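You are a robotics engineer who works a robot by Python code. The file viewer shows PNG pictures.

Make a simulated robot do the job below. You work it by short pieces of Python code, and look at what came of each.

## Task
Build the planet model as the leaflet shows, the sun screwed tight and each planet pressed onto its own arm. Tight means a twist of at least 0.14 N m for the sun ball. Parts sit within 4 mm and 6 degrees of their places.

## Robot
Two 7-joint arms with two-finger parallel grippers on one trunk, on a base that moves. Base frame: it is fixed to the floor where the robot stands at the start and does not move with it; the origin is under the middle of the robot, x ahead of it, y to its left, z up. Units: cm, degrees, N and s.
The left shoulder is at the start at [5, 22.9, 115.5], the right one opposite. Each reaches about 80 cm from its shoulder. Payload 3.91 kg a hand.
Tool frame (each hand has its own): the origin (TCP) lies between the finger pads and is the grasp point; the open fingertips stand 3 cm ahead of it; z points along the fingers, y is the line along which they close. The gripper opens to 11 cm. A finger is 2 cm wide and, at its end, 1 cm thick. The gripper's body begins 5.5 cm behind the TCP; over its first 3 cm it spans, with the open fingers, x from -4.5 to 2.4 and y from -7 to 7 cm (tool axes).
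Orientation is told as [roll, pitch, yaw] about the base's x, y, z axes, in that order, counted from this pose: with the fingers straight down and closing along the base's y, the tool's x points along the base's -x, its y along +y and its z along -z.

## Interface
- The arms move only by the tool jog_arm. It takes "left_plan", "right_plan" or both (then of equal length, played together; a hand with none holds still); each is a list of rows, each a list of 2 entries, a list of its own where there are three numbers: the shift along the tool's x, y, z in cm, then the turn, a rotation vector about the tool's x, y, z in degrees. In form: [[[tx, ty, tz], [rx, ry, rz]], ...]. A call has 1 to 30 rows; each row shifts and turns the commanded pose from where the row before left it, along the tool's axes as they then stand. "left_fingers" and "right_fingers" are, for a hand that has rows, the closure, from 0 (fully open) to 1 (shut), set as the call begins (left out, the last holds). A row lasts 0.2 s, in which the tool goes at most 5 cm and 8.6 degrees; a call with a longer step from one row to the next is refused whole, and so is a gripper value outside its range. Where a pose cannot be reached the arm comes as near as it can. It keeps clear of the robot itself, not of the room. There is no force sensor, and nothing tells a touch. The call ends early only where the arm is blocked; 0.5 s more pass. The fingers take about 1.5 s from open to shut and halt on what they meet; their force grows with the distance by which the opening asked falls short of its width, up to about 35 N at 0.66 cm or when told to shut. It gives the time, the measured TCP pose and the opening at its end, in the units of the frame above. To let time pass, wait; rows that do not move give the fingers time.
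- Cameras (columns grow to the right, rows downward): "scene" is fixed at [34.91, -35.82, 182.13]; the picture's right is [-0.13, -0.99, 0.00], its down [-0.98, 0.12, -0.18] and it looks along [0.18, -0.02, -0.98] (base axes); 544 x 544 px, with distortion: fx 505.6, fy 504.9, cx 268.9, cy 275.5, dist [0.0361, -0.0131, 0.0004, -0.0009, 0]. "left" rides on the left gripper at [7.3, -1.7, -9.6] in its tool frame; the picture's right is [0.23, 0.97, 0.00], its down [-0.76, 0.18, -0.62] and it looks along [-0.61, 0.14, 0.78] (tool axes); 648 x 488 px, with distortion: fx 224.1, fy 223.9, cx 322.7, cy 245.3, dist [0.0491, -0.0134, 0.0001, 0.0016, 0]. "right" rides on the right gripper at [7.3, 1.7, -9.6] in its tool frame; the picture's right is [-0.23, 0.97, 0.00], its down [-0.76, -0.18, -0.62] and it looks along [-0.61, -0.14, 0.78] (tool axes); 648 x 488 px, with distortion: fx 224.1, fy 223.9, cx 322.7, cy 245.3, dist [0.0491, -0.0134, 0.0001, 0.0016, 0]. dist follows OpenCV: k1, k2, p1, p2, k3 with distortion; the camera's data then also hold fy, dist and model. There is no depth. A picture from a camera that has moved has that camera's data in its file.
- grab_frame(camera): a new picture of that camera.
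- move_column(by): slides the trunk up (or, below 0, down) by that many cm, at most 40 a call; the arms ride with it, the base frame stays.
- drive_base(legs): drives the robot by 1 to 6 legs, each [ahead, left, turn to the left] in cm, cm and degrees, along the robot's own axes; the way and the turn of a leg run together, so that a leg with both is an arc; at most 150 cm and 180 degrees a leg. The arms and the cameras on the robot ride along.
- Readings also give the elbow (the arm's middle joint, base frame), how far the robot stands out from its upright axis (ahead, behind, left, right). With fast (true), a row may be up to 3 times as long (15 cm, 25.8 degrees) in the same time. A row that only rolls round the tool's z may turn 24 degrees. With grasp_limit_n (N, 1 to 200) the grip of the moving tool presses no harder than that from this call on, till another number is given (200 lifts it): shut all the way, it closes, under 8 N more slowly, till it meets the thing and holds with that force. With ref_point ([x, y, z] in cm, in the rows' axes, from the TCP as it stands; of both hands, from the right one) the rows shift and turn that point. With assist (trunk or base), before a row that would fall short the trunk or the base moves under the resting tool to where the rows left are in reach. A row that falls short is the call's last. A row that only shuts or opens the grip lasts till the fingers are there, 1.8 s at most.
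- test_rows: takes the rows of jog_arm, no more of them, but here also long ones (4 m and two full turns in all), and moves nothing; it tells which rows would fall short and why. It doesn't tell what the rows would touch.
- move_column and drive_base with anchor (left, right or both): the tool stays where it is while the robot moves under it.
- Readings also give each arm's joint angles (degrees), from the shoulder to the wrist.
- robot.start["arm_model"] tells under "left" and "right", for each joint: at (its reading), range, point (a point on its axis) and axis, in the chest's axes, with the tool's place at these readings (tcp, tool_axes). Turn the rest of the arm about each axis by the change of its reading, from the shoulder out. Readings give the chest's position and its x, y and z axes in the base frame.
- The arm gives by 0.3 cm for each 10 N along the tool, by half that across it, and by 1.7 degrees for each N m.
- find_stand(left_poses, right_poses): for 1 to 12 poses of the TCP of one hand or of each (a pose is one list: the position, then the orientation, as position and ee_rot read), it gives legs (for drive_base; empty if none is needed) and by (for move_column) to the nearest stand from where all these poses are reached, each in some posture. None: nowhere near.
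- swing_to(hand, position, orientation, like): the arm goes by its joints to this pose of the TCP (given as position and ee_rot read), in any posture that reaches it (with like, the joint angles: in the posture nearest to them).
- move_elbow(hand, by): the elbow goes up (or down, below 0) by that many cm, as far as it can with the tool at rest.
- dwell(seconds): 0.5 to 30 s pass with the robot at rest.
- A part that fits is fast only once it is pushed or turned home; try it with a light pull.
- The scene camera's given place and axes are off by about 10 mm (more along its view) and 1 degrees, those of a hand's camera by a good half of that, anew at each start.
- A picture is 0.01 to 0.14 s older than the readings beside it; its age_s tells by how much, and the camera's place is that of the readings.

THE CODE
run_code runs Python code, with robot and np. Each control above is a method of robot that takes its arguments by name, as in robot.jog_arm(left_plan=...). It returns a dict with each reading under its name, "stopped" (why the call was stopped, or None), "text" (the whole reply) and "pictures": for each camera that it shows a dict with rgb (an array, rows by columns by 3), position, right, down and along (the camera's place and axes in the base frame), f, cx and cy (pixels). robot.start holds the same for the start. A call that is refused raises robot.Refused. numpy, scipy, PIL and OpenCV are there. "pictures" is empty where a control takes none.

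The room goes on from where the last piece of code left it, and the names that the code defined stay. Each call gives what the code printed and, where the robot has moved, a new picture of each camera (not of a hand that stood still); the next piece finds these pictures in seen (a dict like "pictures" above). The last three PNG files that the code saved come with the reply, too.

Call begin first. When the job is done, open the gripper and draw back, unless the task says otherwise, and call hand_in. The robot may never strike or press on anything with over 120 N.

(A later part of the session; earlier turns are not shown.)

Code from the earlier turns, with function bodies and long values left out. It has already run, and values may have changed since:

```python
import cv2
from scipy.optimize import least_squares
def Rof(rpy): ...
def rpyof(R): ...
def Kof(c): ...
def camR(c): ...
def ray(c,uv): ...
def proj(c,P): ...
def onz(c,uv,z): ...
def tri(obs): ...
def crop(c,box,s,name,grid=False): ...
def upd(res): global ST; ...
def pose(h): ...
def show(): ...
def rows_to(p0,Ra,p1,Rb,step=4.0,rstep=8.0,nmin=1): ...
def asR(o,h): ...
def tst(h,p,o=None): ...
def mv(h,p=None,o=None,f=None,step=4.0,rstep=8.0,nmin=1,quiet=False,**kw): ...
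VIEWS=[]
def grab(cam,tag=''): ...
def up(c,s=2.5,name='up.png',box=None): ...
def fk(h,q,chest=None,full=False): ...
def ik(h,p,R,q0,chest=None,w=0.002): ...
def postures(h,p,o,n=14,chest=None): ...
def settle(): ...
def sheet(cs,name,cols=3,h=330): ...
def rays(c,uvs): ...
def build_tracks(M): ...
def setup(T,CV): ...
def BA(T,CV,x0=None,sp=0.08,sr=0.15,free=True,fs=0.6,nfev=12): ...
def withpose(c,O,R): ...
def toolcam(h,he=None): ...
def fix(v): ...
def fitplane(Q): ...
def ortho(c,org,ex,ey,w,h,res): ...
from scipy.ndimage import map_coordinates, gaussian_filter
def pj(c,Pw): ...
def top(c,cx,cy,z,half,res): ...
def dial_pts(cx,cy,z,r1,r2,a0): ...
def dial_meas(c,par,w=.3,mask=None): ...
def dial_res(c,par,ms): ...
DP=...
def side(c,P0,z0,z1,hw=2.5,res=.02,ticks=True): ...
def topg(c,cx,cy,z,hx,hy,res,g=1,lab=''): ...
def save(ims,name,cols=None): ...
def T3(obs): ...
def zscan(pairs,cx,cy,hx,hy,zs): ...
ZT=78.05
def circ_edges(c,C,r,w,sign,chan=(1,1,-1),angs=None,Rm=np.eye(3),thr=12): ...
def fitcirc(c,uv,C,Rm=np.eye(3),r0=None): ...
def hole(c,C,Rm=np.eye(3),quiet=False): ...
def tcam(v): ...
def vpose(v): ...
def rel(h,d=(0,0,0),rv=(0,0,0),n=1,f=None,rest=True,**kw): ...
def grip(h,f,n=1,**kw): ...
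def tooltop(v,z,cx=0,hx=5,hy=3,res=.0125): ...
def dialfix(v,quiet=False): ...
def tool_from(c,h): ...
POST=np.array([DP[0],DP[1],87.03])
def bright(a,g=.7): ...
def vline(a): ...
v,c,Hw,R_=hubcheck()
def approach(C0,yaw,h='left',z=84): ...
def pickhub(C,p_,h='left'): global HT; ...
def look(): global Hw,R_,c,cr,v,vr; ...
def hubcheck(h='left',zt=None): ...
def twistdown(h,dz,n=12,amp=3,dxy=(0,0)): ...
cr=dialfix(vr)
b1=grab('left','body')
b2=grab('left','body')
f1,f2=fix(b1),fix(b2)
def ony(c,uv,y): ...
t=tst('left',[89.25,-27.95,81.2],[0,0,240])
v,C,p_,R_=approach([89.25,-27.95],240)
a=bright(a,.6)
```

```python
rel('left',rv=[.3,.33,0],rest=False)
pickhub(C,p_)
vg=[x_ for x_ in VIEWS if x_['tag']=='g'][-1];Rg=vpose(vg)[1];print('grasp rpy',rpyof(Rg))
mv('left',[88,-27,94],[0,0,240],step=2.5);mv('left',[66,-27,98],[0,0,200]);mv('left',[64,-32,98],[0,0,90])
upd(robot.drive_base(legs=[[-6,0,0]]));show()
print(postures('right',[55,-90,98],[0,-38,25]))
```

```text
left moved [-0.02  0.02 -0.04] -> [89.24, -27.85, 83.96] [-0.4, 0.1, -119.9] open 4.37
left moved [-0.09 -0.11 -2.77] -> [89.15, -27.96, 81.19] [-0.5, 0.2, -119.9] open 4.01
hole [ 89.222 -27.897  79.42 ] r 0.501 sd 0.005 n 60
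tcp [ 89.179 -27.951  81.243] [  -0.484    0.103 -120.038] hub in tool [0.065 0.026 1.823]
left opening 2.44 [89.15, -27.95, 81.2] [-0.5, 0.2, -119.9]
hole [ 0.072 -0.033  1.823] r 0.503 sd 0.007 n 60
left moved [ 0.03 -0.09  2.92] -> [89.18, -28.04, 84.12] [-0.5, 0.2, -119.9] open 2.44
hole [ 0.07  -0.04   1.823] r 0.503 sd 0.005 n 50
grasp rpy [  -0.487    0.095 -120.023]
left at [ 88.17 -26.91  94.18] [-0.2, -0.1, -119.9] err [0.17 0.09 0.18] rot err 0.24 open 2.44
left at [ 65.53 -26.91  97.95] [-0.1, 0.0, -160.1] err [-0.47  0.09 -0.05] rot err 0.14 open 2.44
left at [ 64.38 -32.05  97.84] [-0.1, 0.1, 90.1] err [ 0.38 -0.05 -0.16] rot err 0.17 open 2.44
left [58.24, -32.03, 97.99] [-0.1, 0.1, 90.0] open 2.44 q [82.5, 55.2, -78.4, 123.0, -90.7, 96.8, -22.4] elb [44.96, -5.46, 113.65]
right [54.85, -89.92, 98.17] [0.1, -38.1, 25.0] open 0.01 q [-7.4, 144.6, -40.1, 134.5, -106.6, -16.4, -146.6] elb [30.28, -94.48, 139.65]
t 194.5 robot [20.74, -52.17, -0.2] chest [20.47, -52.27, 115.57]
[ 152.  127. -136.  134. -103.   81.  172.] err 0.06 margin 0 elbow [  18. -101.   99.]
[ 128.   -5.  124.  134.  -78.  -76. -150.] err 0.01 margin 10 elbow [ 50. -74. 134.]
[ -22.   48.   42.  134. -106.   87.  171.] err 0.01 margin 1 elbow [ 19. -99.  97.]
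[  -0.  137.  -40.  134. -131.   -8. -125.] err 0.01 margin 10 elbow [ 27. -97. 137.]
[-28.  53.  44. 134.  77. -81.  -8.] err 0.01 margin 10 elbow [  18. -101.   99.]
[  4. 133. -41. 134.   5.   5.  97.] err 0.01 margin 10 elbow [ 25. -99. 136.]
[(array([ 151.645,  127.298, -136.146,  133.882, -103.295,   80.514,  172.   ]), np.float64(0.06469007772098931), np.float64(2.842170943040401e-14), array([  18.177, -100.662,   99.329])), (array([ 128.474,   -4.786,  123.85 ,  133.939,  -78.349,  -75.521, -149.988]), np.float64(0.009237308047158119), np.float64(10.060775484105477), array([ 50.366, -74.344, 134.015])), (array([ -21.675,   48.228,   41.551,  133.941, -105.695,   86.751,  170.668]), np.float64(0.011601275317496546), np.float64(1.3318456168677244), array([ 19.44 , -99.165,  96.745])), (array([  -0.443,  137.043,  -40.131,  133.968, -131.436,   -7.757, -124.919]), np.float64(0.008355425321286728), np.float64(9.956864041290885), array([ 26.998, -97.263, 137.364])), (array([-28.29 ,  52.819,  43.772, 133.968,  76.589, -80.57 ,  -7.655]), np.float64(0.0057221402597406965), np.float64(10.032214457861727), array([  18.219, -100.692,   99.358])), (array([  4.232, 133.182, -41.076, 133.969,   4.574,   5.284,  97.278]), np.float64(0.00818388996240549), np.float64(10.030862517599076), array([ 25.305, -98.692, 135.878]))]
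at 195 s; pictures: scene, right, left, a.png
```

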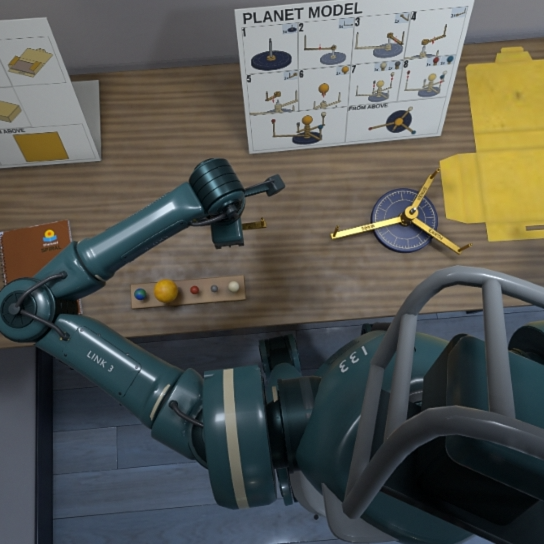

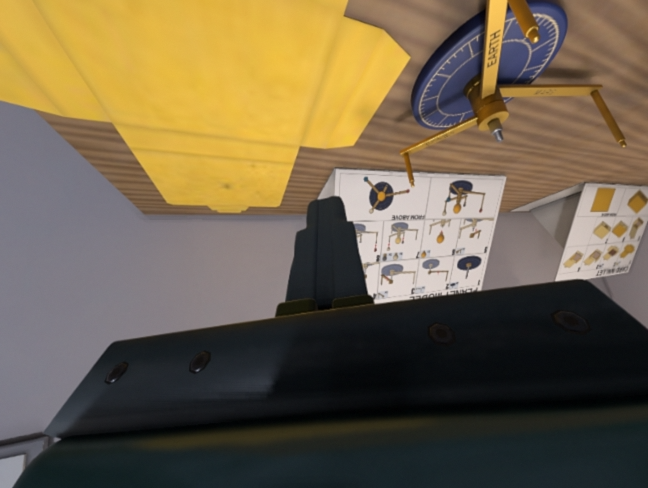

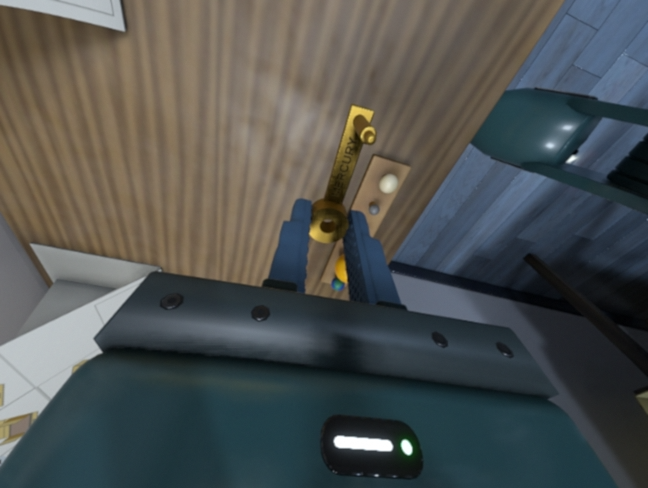

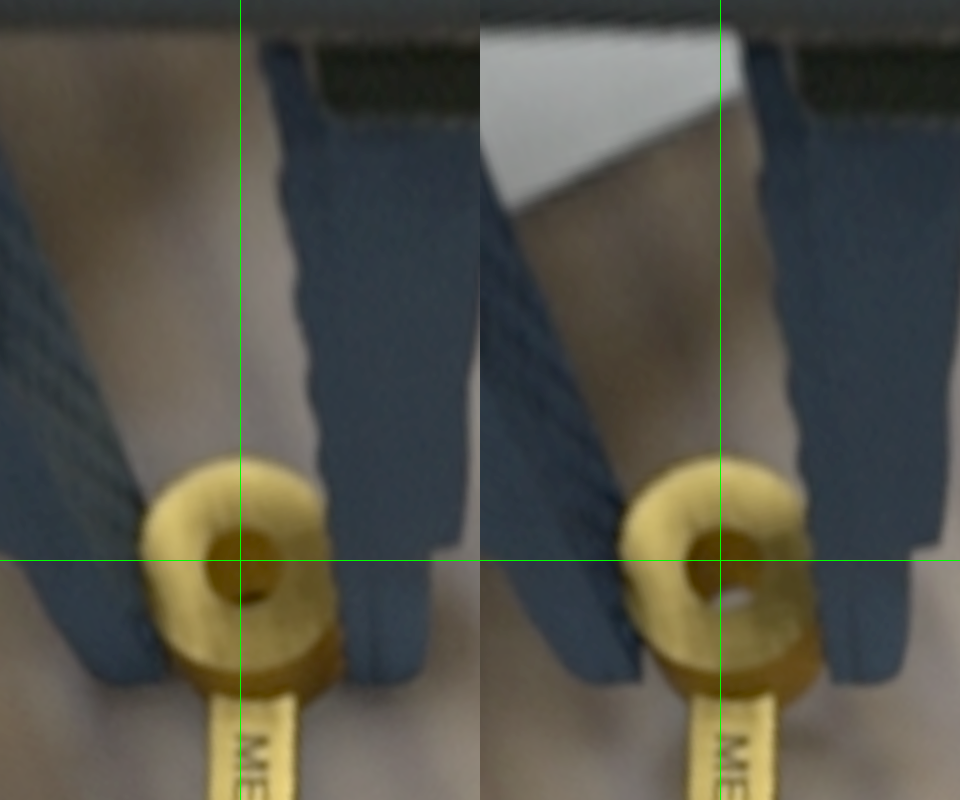

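```python
t=tst('right',[55,-89,88],[0,-38,25]);print(t);assert 'every' in t
mv('right',[55,-89,88],[0,-38,25],step=2)
t=tst('left',[59.5,-68,96],[-.2,.1,-28]);print(t);assert 'every' in t
mv('left',[59.5,-68,96],[-.2,.1,-28],step=3);settle();show()
look()
assert np.linalg.norm(Hw[:2]-POST[:2])<.7
rel('left',[POST[0]-Hw[0],POST[1]-Hw[1],88.9-Hw[2]],n=6);look()
```

```text
every row is in reach
right at [ 55.12 -89.05  87.82] [0.0, -38.1, 25.1] err [ 0.12 -0.05 -0.18] rot err 0.14 open 0.01
every row is in reach
left at [ 59.51 -68.01  96.02] [0.0, 0.2, -27.9] err [ 0.01 -0.01  0.02] rot err 0.24 open 2.44
left [59.51, -67.99, 96.03] [0.0, 0.2, -27.8] open 2.44 q [86.0, -12.5, -86.3, 73.2, -94.9, 93.4, -122.1] elb [55.28, -38.39, 113.24]
right [55.07, -89.1, 87.79] [-0.1, -38.0, 25.0] open 0.01 q [14.7, 106.1, -54.9, 129.8, -131.0, 13.7, -146.0] elb [24.39, -105.59, 122.43]
t 200.1 robot [20.71, -52.17, -0.2] chest [20.55, -52.39, 115.42]
dial n 79 corr [-0.029 -0.027 -0.056 -0.024 -0.067  0.047] res 0.07
hole seen [ 0.07  -0.027  1.823] hub top world [ 59.402 -67.891  94.1  ] off post [-0.063  0.113] rpy [  0.06    0.19  -27.757]
dial n 37 corr [-0.006 -0.057 -0.031 -0.077 -0.     0.015] res 0.07
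left moved [-0.11 -0.21 -5.31] -> [59.4, -68.2, 90.72] [0.0, 0.2, -27.8] open 2.44
dial n 75 corr [-0.01   0.01  -0.027 -0.041 -0.08   0.059] res 0.07
hole seen [ 0.078 -0.029  1.823] hub top world [ 59.371 -68.154  88.865] off post [-0.094 -0.15 ] rpy [  0.065   0.163 -27.754]
dial n 34 corr [ 0.052 -0.072 -0.038 -0.083 -0.007  0.01 ] res 0.07
at 202 s; pictures: scene, right, left, a.png
```

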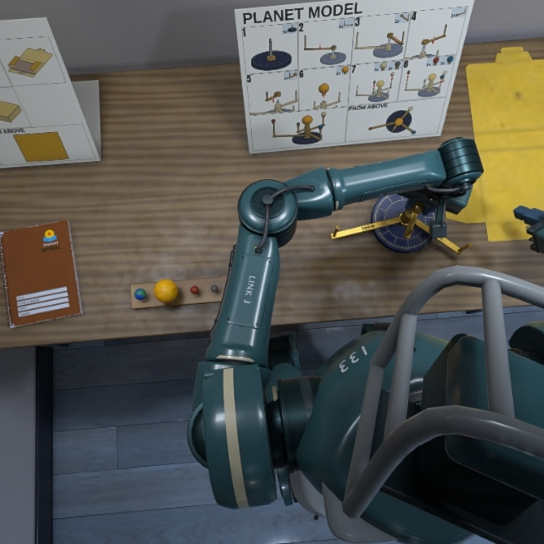

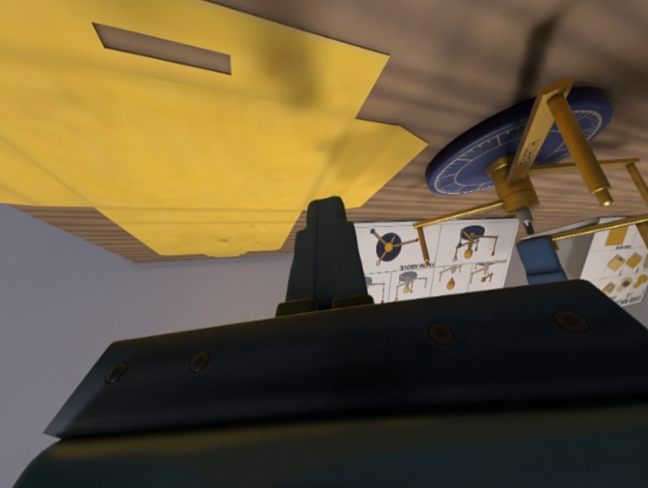

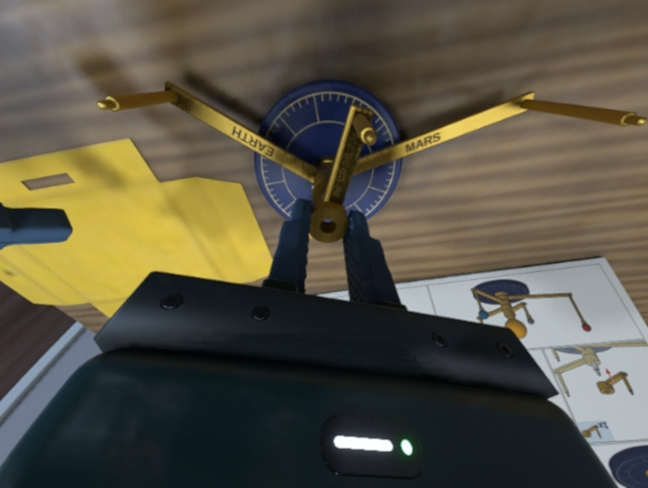

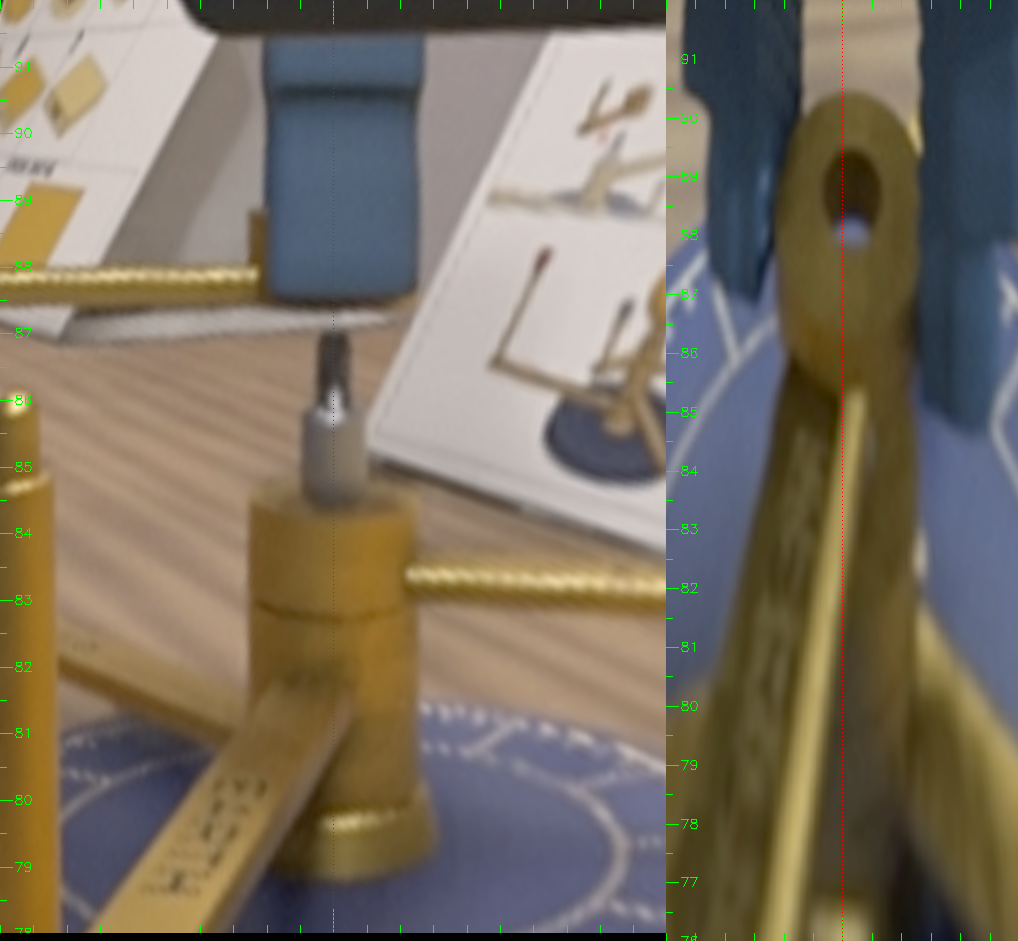

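```python
d=(POST[:2]-Hw[:2])*.75
rel('left',[d[0],d[1],-.2],n=1,rest=False);rel('left',[0,0,-1.1],n=5);look()
```

```text
left moved [ 0.08  0.15 -0.16] -> [59.48, -68.05, 90.56] [0.0, 0.3, -27.7] open 2.44
left moved [ 0.1   0.05 -1.19] -> [59.58, -68.0, 89.37] [0.0, 0.3, -27.9] open 2.44
dial n 70 corr [-0.114 -0.073  0.024 -0.022 -0.085  0.017] res 0.06
hole seen [ 0.082 -0.032  1.823] hub top world [ 59.48  -67.973  87.583] off post [0.016 0.031] rpy [ -0.01    0.234 -27.736]
dial n 35 corr [ 0.056 -0.072 -0.045 -0.073 -0.008  0.014] res 0.07
at 205 s; pictures: scene, left, a.png
```

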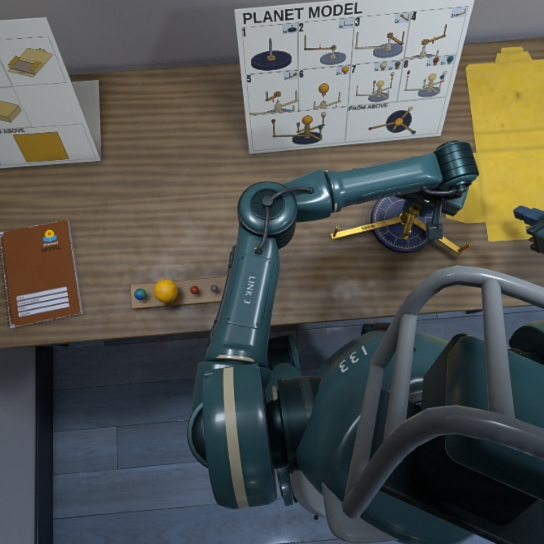

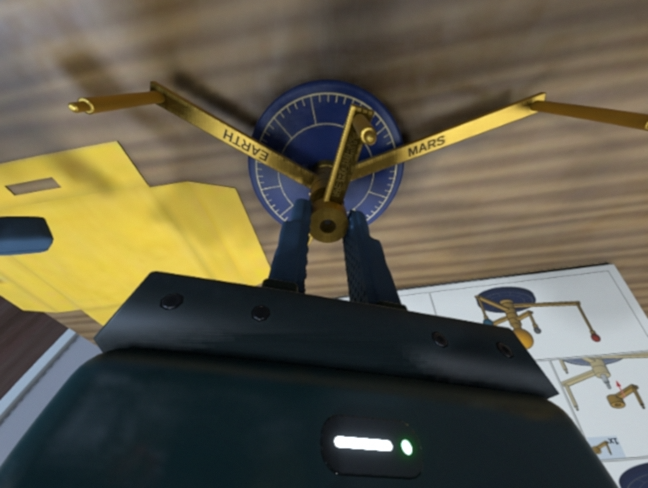

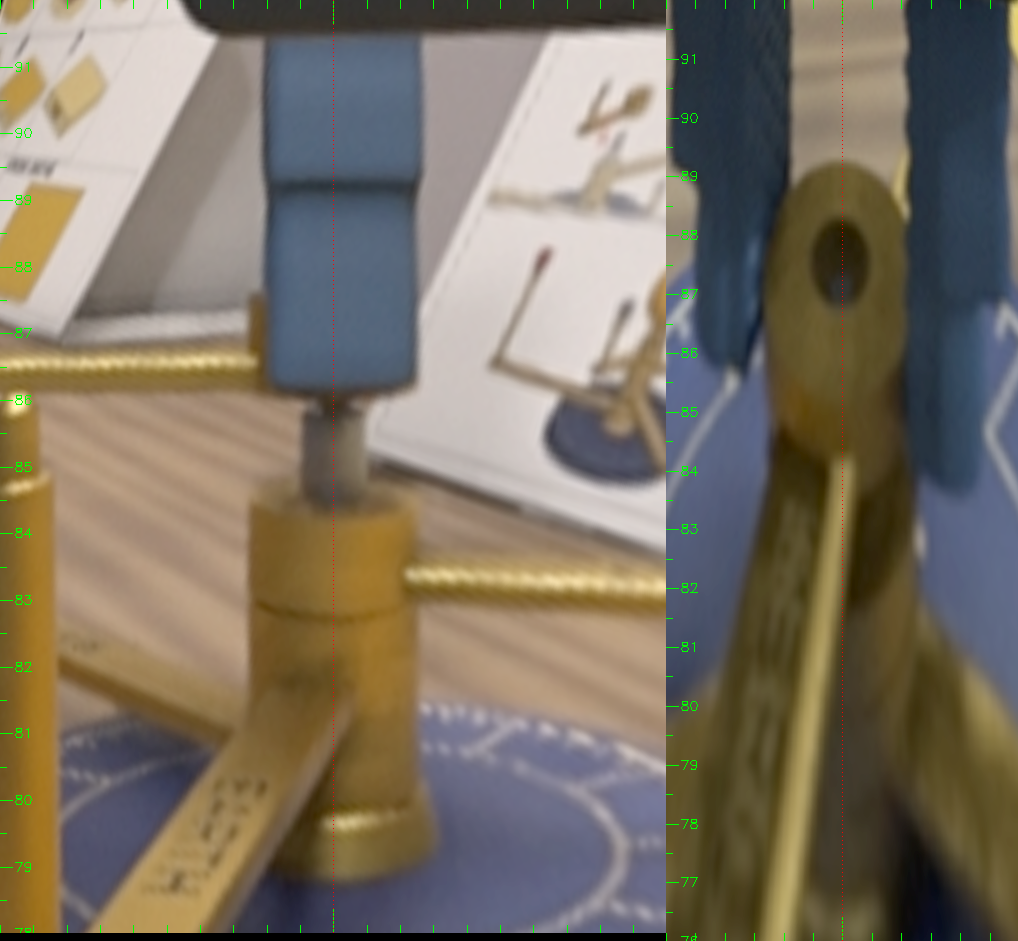

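```python
z0=Hw[2];twistdown('left',-1.1,amp=2.5,dxy=(0,-.02));look()
assert abs(Hw[2]-(z0-1.1))<.2
rel('left',[0,0,85.78-Hw[2]],n=5);look();a1=vline(bright(side(cr,DP,78,92,hw=5,res=.015)))
grip('left',0.62)
rel('left',[0,0,9],n=8)
v=grab('left','after');c=dialfix(v);vr=grab('right','obs');cr=dialfix(vr)
save([a1,vline(bright(side(cr,DP,78,92,hw=7,res=.015)))],'a.png')
```

```text
left moved [-0.06 -0.02 -0.97] [-0.2, 0.1, -28.2]
dial n 71 corr [-0.022  0.064 -0.047 -0.005 -0.112 -0.004] res 0.07
hole seen [ 0.069 -0.028  1.823] hub top world [ 59.47  -67.988  86.517] off post [0.005 0.017] rpy [ -0.162   0.105 -28.121]
dial n 34 corr [ 0.057 -0.073 -0.043 -0.076 -0.012  0.018] res 0.07
left moved [ 0.03 -0.01 -0.77] -> [59.55, -68.03, 87.63] [-0.2, 0.2, -28.2] open 2.44
dial n 69 corr [-0.049  0.008  0.013 -0.044 -0.049  0.07 ] res 0.08
hole seen [-0.039  0.143  1.823] hub top world [ 59.454 -67.976  85.815] off post [-0.011  0.028] rpy [ -0.186   0.131 -28.116]
dial n 31 corr [ 0.05  -0.097 -0.031 -0.05   0.033  0.025] res 0.06
left opening 4.21 [59.6, -67.82, 87.52] [-0.2, 0.2, -28.2]
left moved [-0.07 -0.13  8.9 ] -> [59.53, -67.95, 96.42] [-0.2, 0.1, -28.2] open 4.21
dial n 99 corr [-0.067 -0.044  0.049 -0.064 -0.086  0.065] res 0.07
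dial n 36 corr [ 0.055 -0.071 -0.037 -0.084 -0.004  0.013] res 0.07
at 213 s; pictures: scene, left, a.png
```

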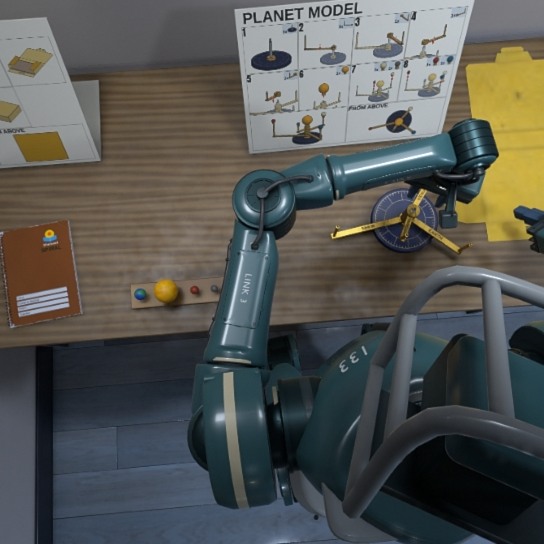

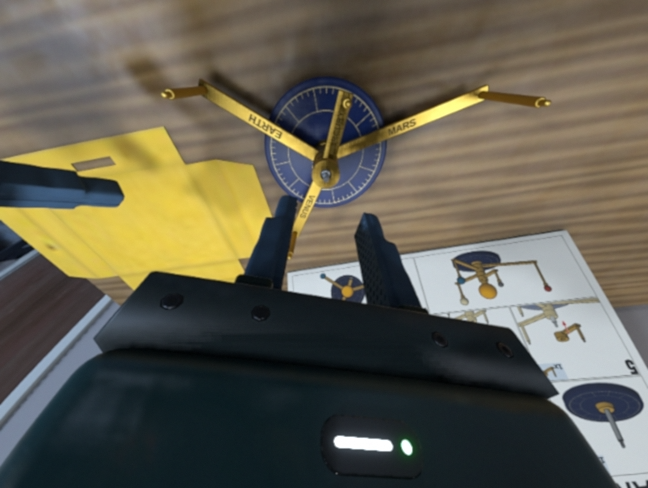

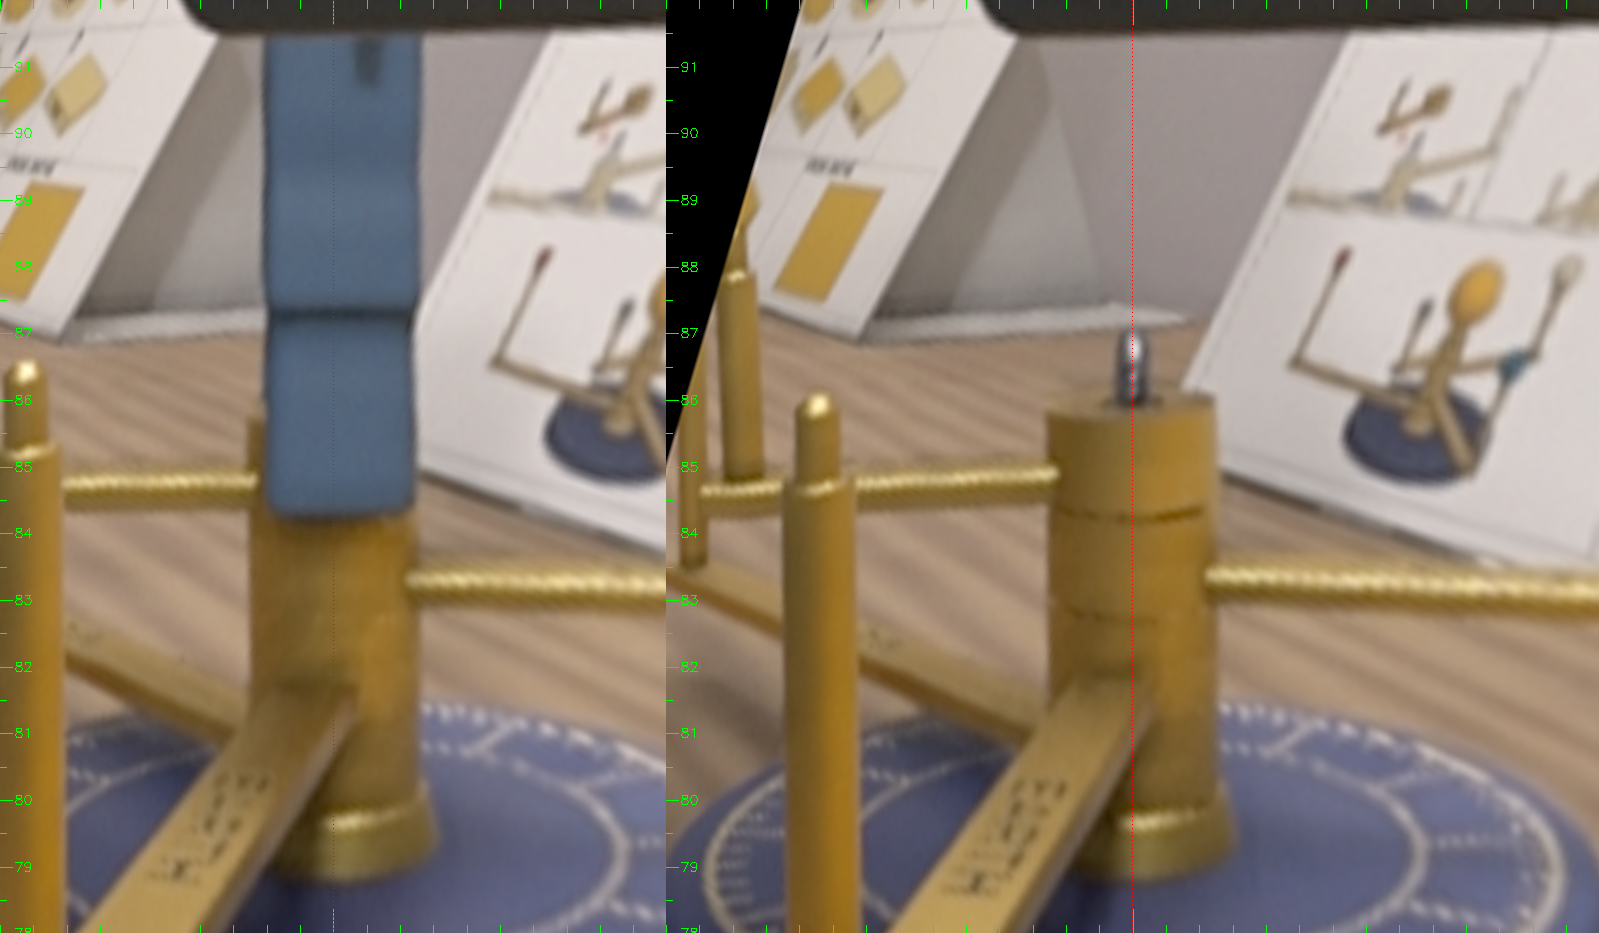

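```python
mv('left',[60,-60,99],[0,0,-28]);mv('left',[62,-32,98],[0,0,90]);mv('left',[62,-22,96],[0,0,180],f=0.0);settle();k1=grab('left','rack')
t=tst('left',[60,-22,86],[0,-38,180]);print(t);assert 'every' in t
mv('left',[60,-22,86],[0,-38,180],step=2.5);settle();k2=grab('left','rack');show()
save([bright(ortho(fix(k2),[49.5,-35,87],[0,1,0],[0,0,-1],28,12,.018))],'a.png')
```

```text
left at [ 60.1  -60.    99.18] [0.0, -0.1, -27.7] err [0.1  0.   0.18] rot err 0.32 open 4.21
left at [ 61.95 -32.04  97.93] [-0.1, -0.1, 89.8] err [-0.05 -0.04 -0.07] rot err 0.25 open 4.21
left at [ 61.96 -21.85  96.18] [0.0, -0.2, -179.8] err [-0.04  0.15  0.18] rot err 0.28 open 11.0
every row is in reach
left at [ 60.25 -21.98  85.97] [-0.3, -37.6, -179.5] err [ 0.25  0.02 -0.03] rot err 0.56 open 11.0
left [60.25, -21.99, 85.98] [-0.3, -37.6, -179.5] open 11.0 q [73.2, 48.9, -90.0, 81.3, -78.4, 107.5, 34.8] elb [46.59, -7.44, 108.82]
right [54.94, -89.16, 87.89] [-0.1, -38.0, 25.0] open 0.01 q [14.3, 106.9, -54.0, 130.2, -129.8, 13.6, -146.4] elb [24.94, -105.32, 122.38]
t 223.2 robot [20.71, -52.17, -0.2] chest [20.64, -52.37, 115.0]
at 223 s; pictures: scene, left, a.png
```

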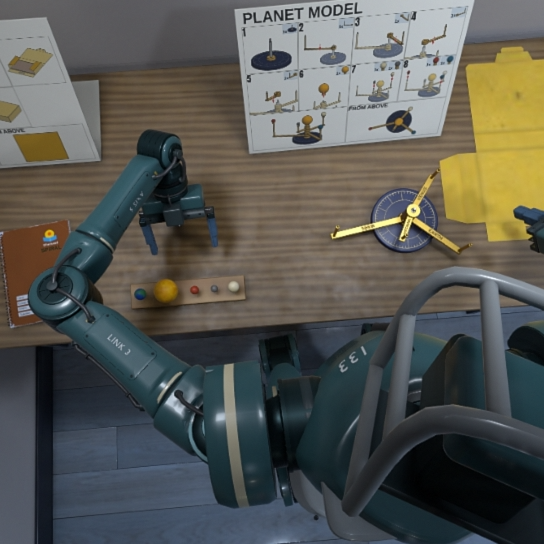

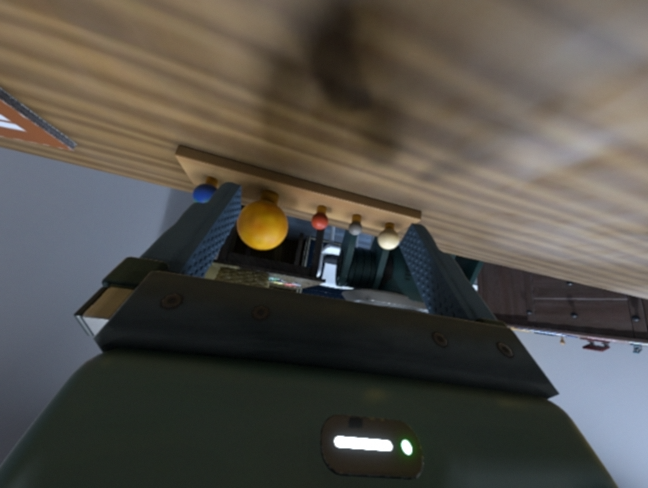

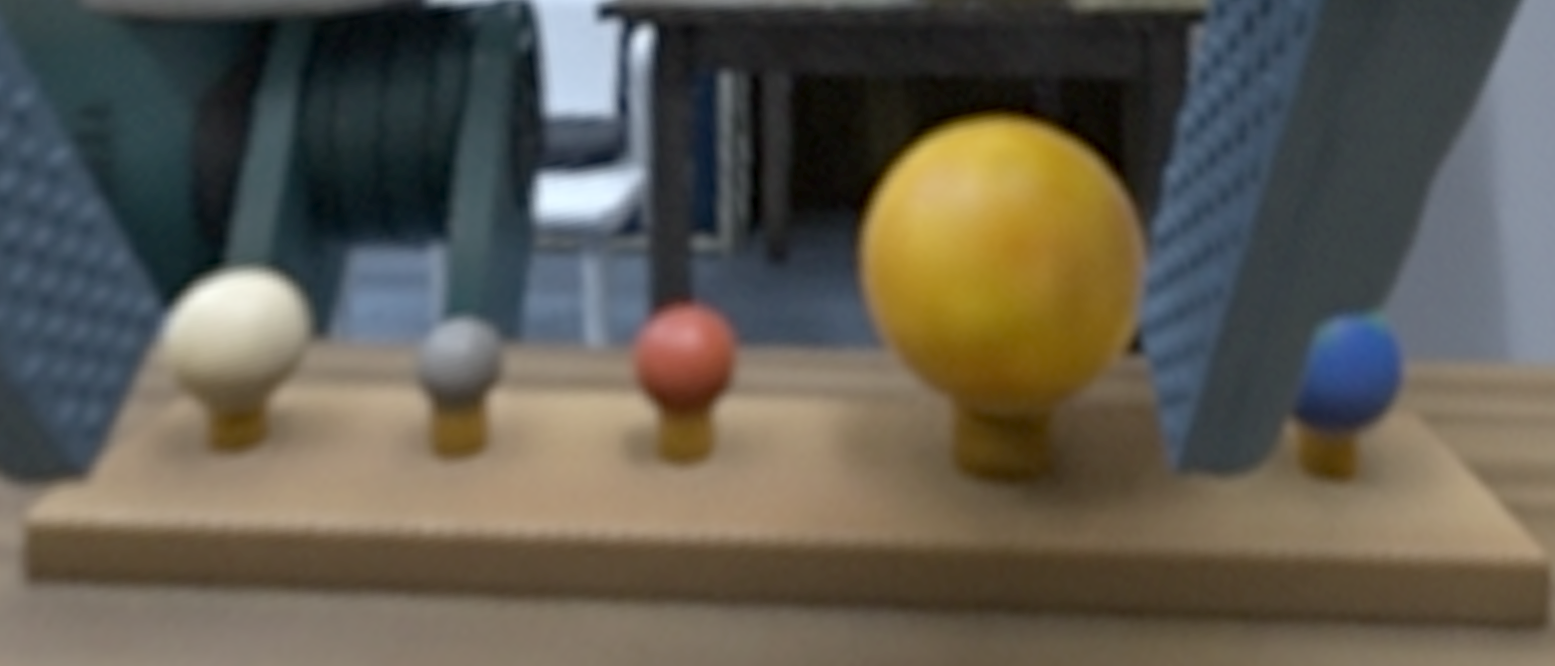

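```python
def sph_edges(c,C,r,w,n=48,mask=None):
    o=c['position'];d=np.array(C,float)-o;D_=np.linalg.norm(d);d/=D_;e1=np.cross(d,[.3,.2,1]);e1/=np.linalg.norm(e1);e2=np.cross(d,e1)
    a=np.arange(n)*2*np.pi/n;u=np.cos(a)[:,None]*e1+np.sin(a)[:,None]*e2;t=np.linspace(-w,w,33);al=np.arcsin(r/D_)+t/D_
    dirs=np.cos(al)[None,:,None]*d+np.sin(al)[None,:,None]*u[:,None];uv=pj(c,o+10*dirs);H,W=c['rgb'].shape[:2]
    pr=np.stack([map_coordinates(c['rgb'][...,k].astype(float),[uv[...,1],uv[...,0]],order=3,mode='nearest') for k in range(3)],-1)
    g=np.linalg.norm(np.gradient(pr,axis=1),axis=2);out=[]
    for i in range(n):
        if uv[i,:,0].min()<2 or uv[i,:,0].max()>W-3 or uv[i,:,1].min()<2 or uv[i,:,1].max()>H-3: continue
        k=g[i].argmax()
        if k<2 or k>30 or np.linalg.norm(pr[i,max(k-8,0)]-pr[i,min(k+8,32)])<18: continue
        wt=np.clip(g[i]-.7*g[i][k],0,None);wt[np.abs(np.arange(33)-k)>8]=0;aa=(wt*al).sum()/wt.sum();out.append(np.cos(aa)*d+np.sin(aa)*u[i])
    return np.array(out).reshape(-1,3)
def sph_fit(cs,C,r,fixr=False,ws=(.45,.3,.2),quiet=False):
    x_=np.r_[C,r].astype(float)
    for w in ws:
        E_=[(c,sph_edges(c,x_[:3],x_[3],w)) for c in cs]
        def f(z_):
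            rr_=r if fixr else z_[3]
            return np.concatenate([np.linalg.norm(np.cross(z_[:3]-c['position'],d),axis=1)-rr_ for c,d in E_ if len(d)]+[[.01*(z_[3]-r)]])
        s_=least_squares(f,x_,loss='cauchy',f_scale=.03);x_=s_.x
    if not quiet: print('sphere',x_,'res %.3f'%np.median(np.abs(s_.fun)),[len(d) for c,d in E_])
    return x_
RV=[fix(x_) for x_ in(k1,k2,VIEWS[19],VIEWS[20],VIEWS[23],VIEWS[45],b1,b2)]
init={'venus':((388,237),(226,86)),'mercury':((355,228.5),(280,84)),'mars':((319.5,221),(331,80)),'sun':((262,225),(415,70)),'earth':((204,193),(483,67))}
BALL={}
for nme,r_ in(('venus',1.25),('mercury',.75),('mars',.9),('sun',2.4),('earth',1.25)):
    P0,e_=tri([(fix(k2),init[nme][0]),(fix(VIEWS[20]),init[nme][1])]);print(nme,P0,e_);BALL[nme]=sph_fit(RV,P0,r_)
save([vline(bright(side(fix(k2),BALL[n_],77.5,86,hw=(3 if n_=='sun' else 1.8),res=.011))) for n_ in BALL],'a.png')
```

```text
venus [ 49.676 -30.578  80.756] [0.04, 0.04]
sphere [ 49.808 -30.495  81.072   1.13 ] res 0.039 [41, 38, 48, 46, 0, 29, 48, 40]
mercury [ 49.955 -26.507  80.7  ] [0.1, 0.1]
sphere [ 49.971 -26.453  80.703   0.734] res 0.047 [27, 41, 46, 39, 19, 45, 47, 40]
mars [ 50.104 -22.547  80.785] [0.07, 0.07]
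sphere [ 50.174 -22.49   80.842   0.878] res 0.036 [39, 48, 44, 48, 47, 37, 0, 48]
sun [ 50.275 -16.91   82.578] [0.09, 0.09]
sphere [ 50.449 -17.022  82.659   2.379] res 0.031 [45, 46, 43, 48, 42, 0, 0, 0]
earth [ 50.641 -11.222  80.724] [0.01, 0.01]
sphere [ 50.727 -11.508  81.092   1.175] res 0.031 [16, 22, 18, 46, 48, 0, 0, 0]
at 223 s; pictures: a.png
```

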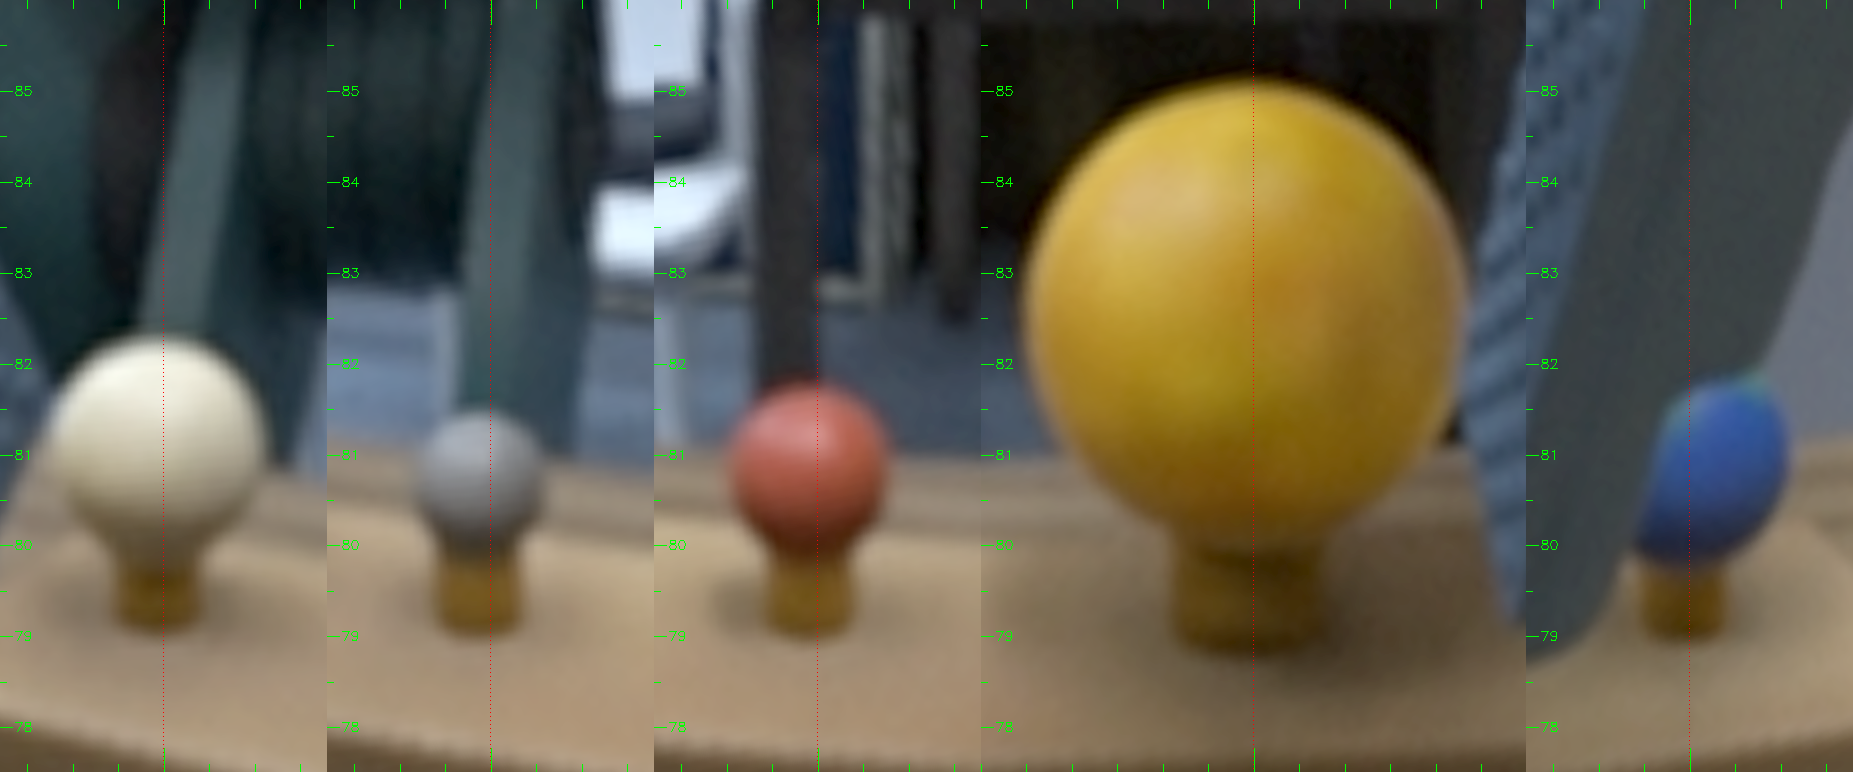

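```python
mv('left',[60,-22,96],[0,0,180],step=3)
B=BALL['sun']
t=tst('left',[B[0],B[1],93],[0,0,88]);print(t);assert 'every' in t
mv('left',[B[0],B[1],93],[0,0,88],f=0.35);settle();v=grab('left','sun');s1=sph_fit([fix(v)],B[:3],2.39,fixr=True)
mv('left',[B[0],B[1],87.5],[0,0,88],step=2);settle();v2=grab('left','sun');s2=sph_fit([fix(v2)],B[:3],2.39,fixr=True)
p_,R_=vpose(v2);print(p_,rpyof(R_),'ball in tool',R_.T@(s2[:3]-p_),R_.T@(B[:3]-p_));show()
```

```text
left at [ 59.93 -22.09  95.77] [-0.2, -0.2, 179.7] err [-0.07 -0.09 -0.23] rot err 0.41 open 11.0
every row is in reach
left at [ 50.56 -17.07  93.29] [-0.1, 0.4, 88.1] err [ 0.111 -0.048  0.29 ] rot err 0.42 open 7.19
sphere [ 50.524 -16.95   82.498   2.39 ] res 0.022 [46]
left at [ 50.36 -17.02  87.4 ] [0.1, -0.1, 88.1] err [-0.089  0.002 -0.1  ] rot err 0.17 open 7.19
sphere [ 50.481 -17.032  82.485   2.39 ] res 0.014 [48]
[ 50.305 -16.99   87.449] [ 0.06  -0.103 87.953] ball in tool [ 0.045 -0.182  4.963] [ 0.036 -0.15   4.789]
left [50.35, -17.01, 87.4] [0.1, 0.0, 88.1] open 7.19 q [66.3, 89.5, -85.3, 131.0, -102.9, 76.0, -48.7] elb [27.77, 1.61, 113.99]
right [54.94, -89.16, 87.89] [-0.1, -38.0, 25.0] open 0.01 q [14.3, 106.9, -54.0, 130.2, -129.8, 13.6, -146.4] elb [24.94, -105.32, 122.38]
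t 229.7 robot [20.71, -52.17, -0.2] chest [20.64, -52.37, 115.0]
at 230 s; pictures: scene, left
```

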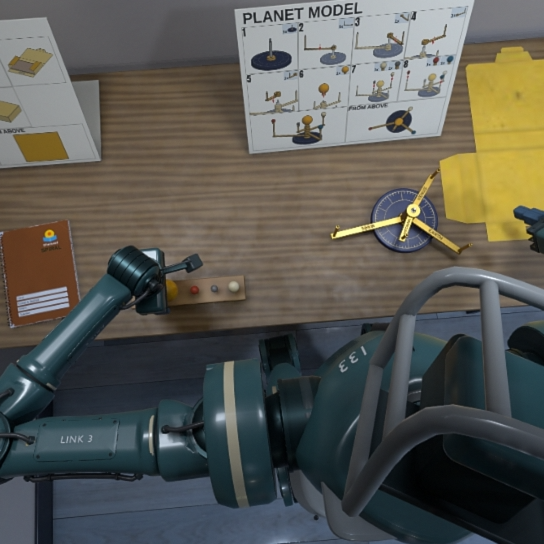

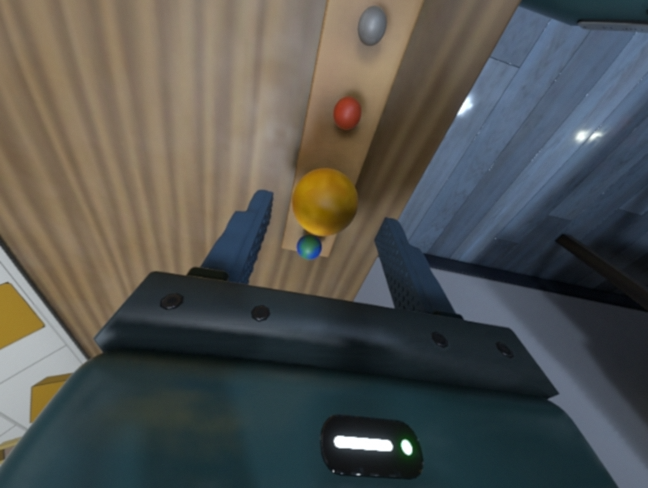

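```python
rel('left',np.array([50.46,-17.03,84.45])-p_,n=6,f=0.45)
v3=grab('left','sun');s3=sph_fit([fix(v3)],B[:3],2.39,fixr=True);sA=sph_fit([fix(x_) for x_ in(v,v2,v3,k1,k2)],B[:3],2.39)
p_,R_=vpose(v3);print(p_,rpyof(R_),'ball in tool',R_.T@(s3[:3]-p_),R_.T@(sA[:3]-p_))
crop(v3,(244,150,414,310),5,'a.png');
```

```text
left moved [ 0.24 -0.07 -3.08] -> [50.59, -17.08, 84.32] [0.1, 0.0, 88.1] open 6.05
sphere [ 50.422 -17.099  82.611   2.39 ] res 0.008 [47]
sphere [ 50.457 -17.073  82.618   2.395] res 0.028 [47, 48, 48, 46, 46]
[ 50.534 -17.143  84.342] [ 0.121 -0.049 87.877] ball in tool [-0.039  0.11   1.731] [-0.065  0.077  1.724]
at 232 s; pictures: scene, left, a.png
```

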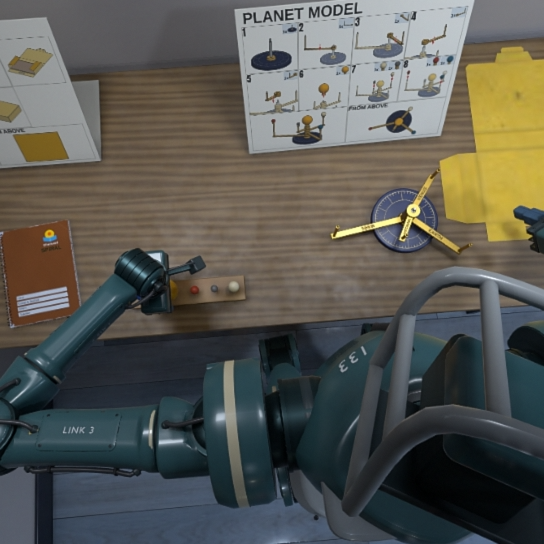

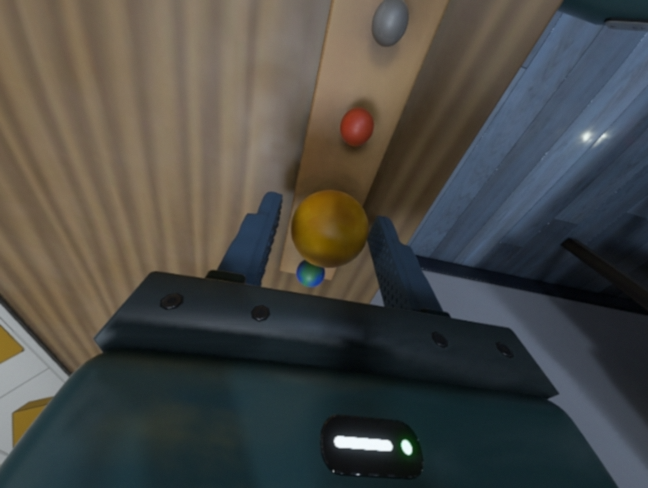

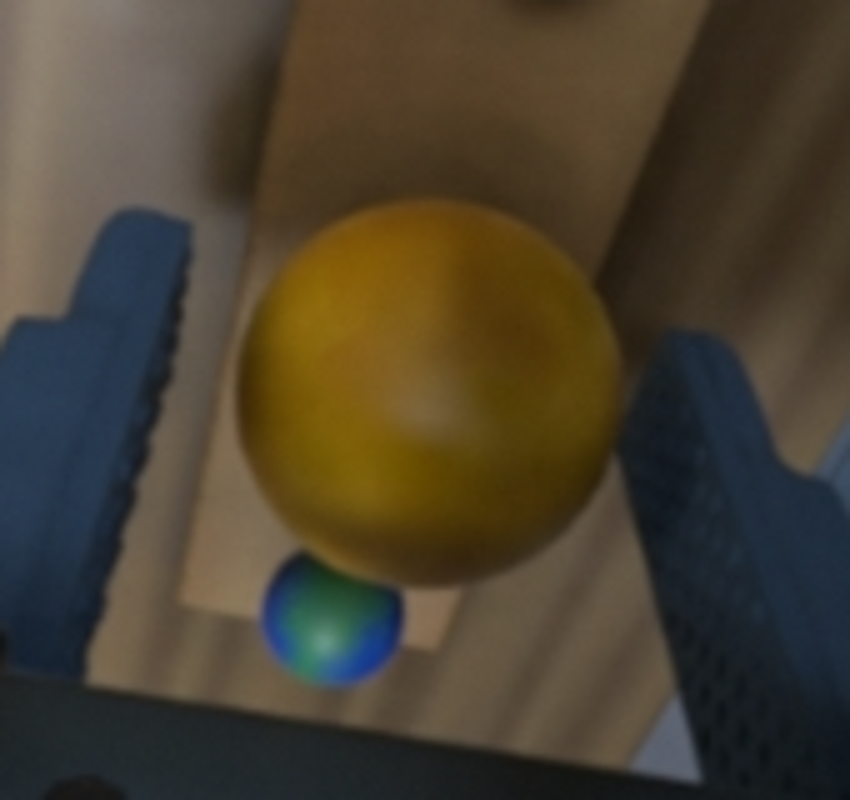

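```python
def balltool(r,C0,h='left',tag='b'):
    v_=grab(h,tag);s_=sph_fit([tcam(v_)],C0,r,fixr=True,quiet=True,ws=(.35,.25,.15) if r>2 else(.25,.15,.12));print('ball in tool',s_[:3]);return v_,s_[:3]
def centre(r,C0,h='left',tol=.045,tries=4,goal=(0,-.02)):
    for i in range(tries):
        v_,Bt=balltool(r,C0,h);d=np.r_[Bt[:2]-goal,0];C0=Bt
        if abs(d[1])<tol and abs(d[0])<2*tol: break
        rel(h,pose(h)[1]@d*.8)
    return v_,Bt
v,BT=centre(2.39,[-.04,.11,1.73])
grip('left',1.0,grasp_limit_n=15);vg,BT=balltool(2.39,BT)
rel('left',[0,0,3],n=10);vl,BT=balltool(2.39,BT)
save([bright(cv2.resize(x_['rgb'][165:290,265:395],None,fx=4,fy=4,interpolation=cv2.INTER_CUBIC)) for x_ in(v,vg,vl)],'a.png')
```

```text
ball in tool [-0.05   0.114  1.745]
left moved [-0.06  0.12 -0.11] -> [50.53, -16.96, 84.21] [0.1, 0.0, 88.1] open 6.05
ball in tool [0.064 0.02  1.74 ]
left opening 4.68 [50.53, -16.96, 84.22] [0.1, 0.0, 88.1]
ball in tool [ 0.074 -0.013  1.729]
left moved [-0.01 -0.11  3.12] -> [50.52, -17.07, 87.34] [0.1, 0.0, 88.1] open 4.68
ball in tool [ 0.052 -0.     1.77 ]
at 237 s; pictures: scene, left, a.png
```

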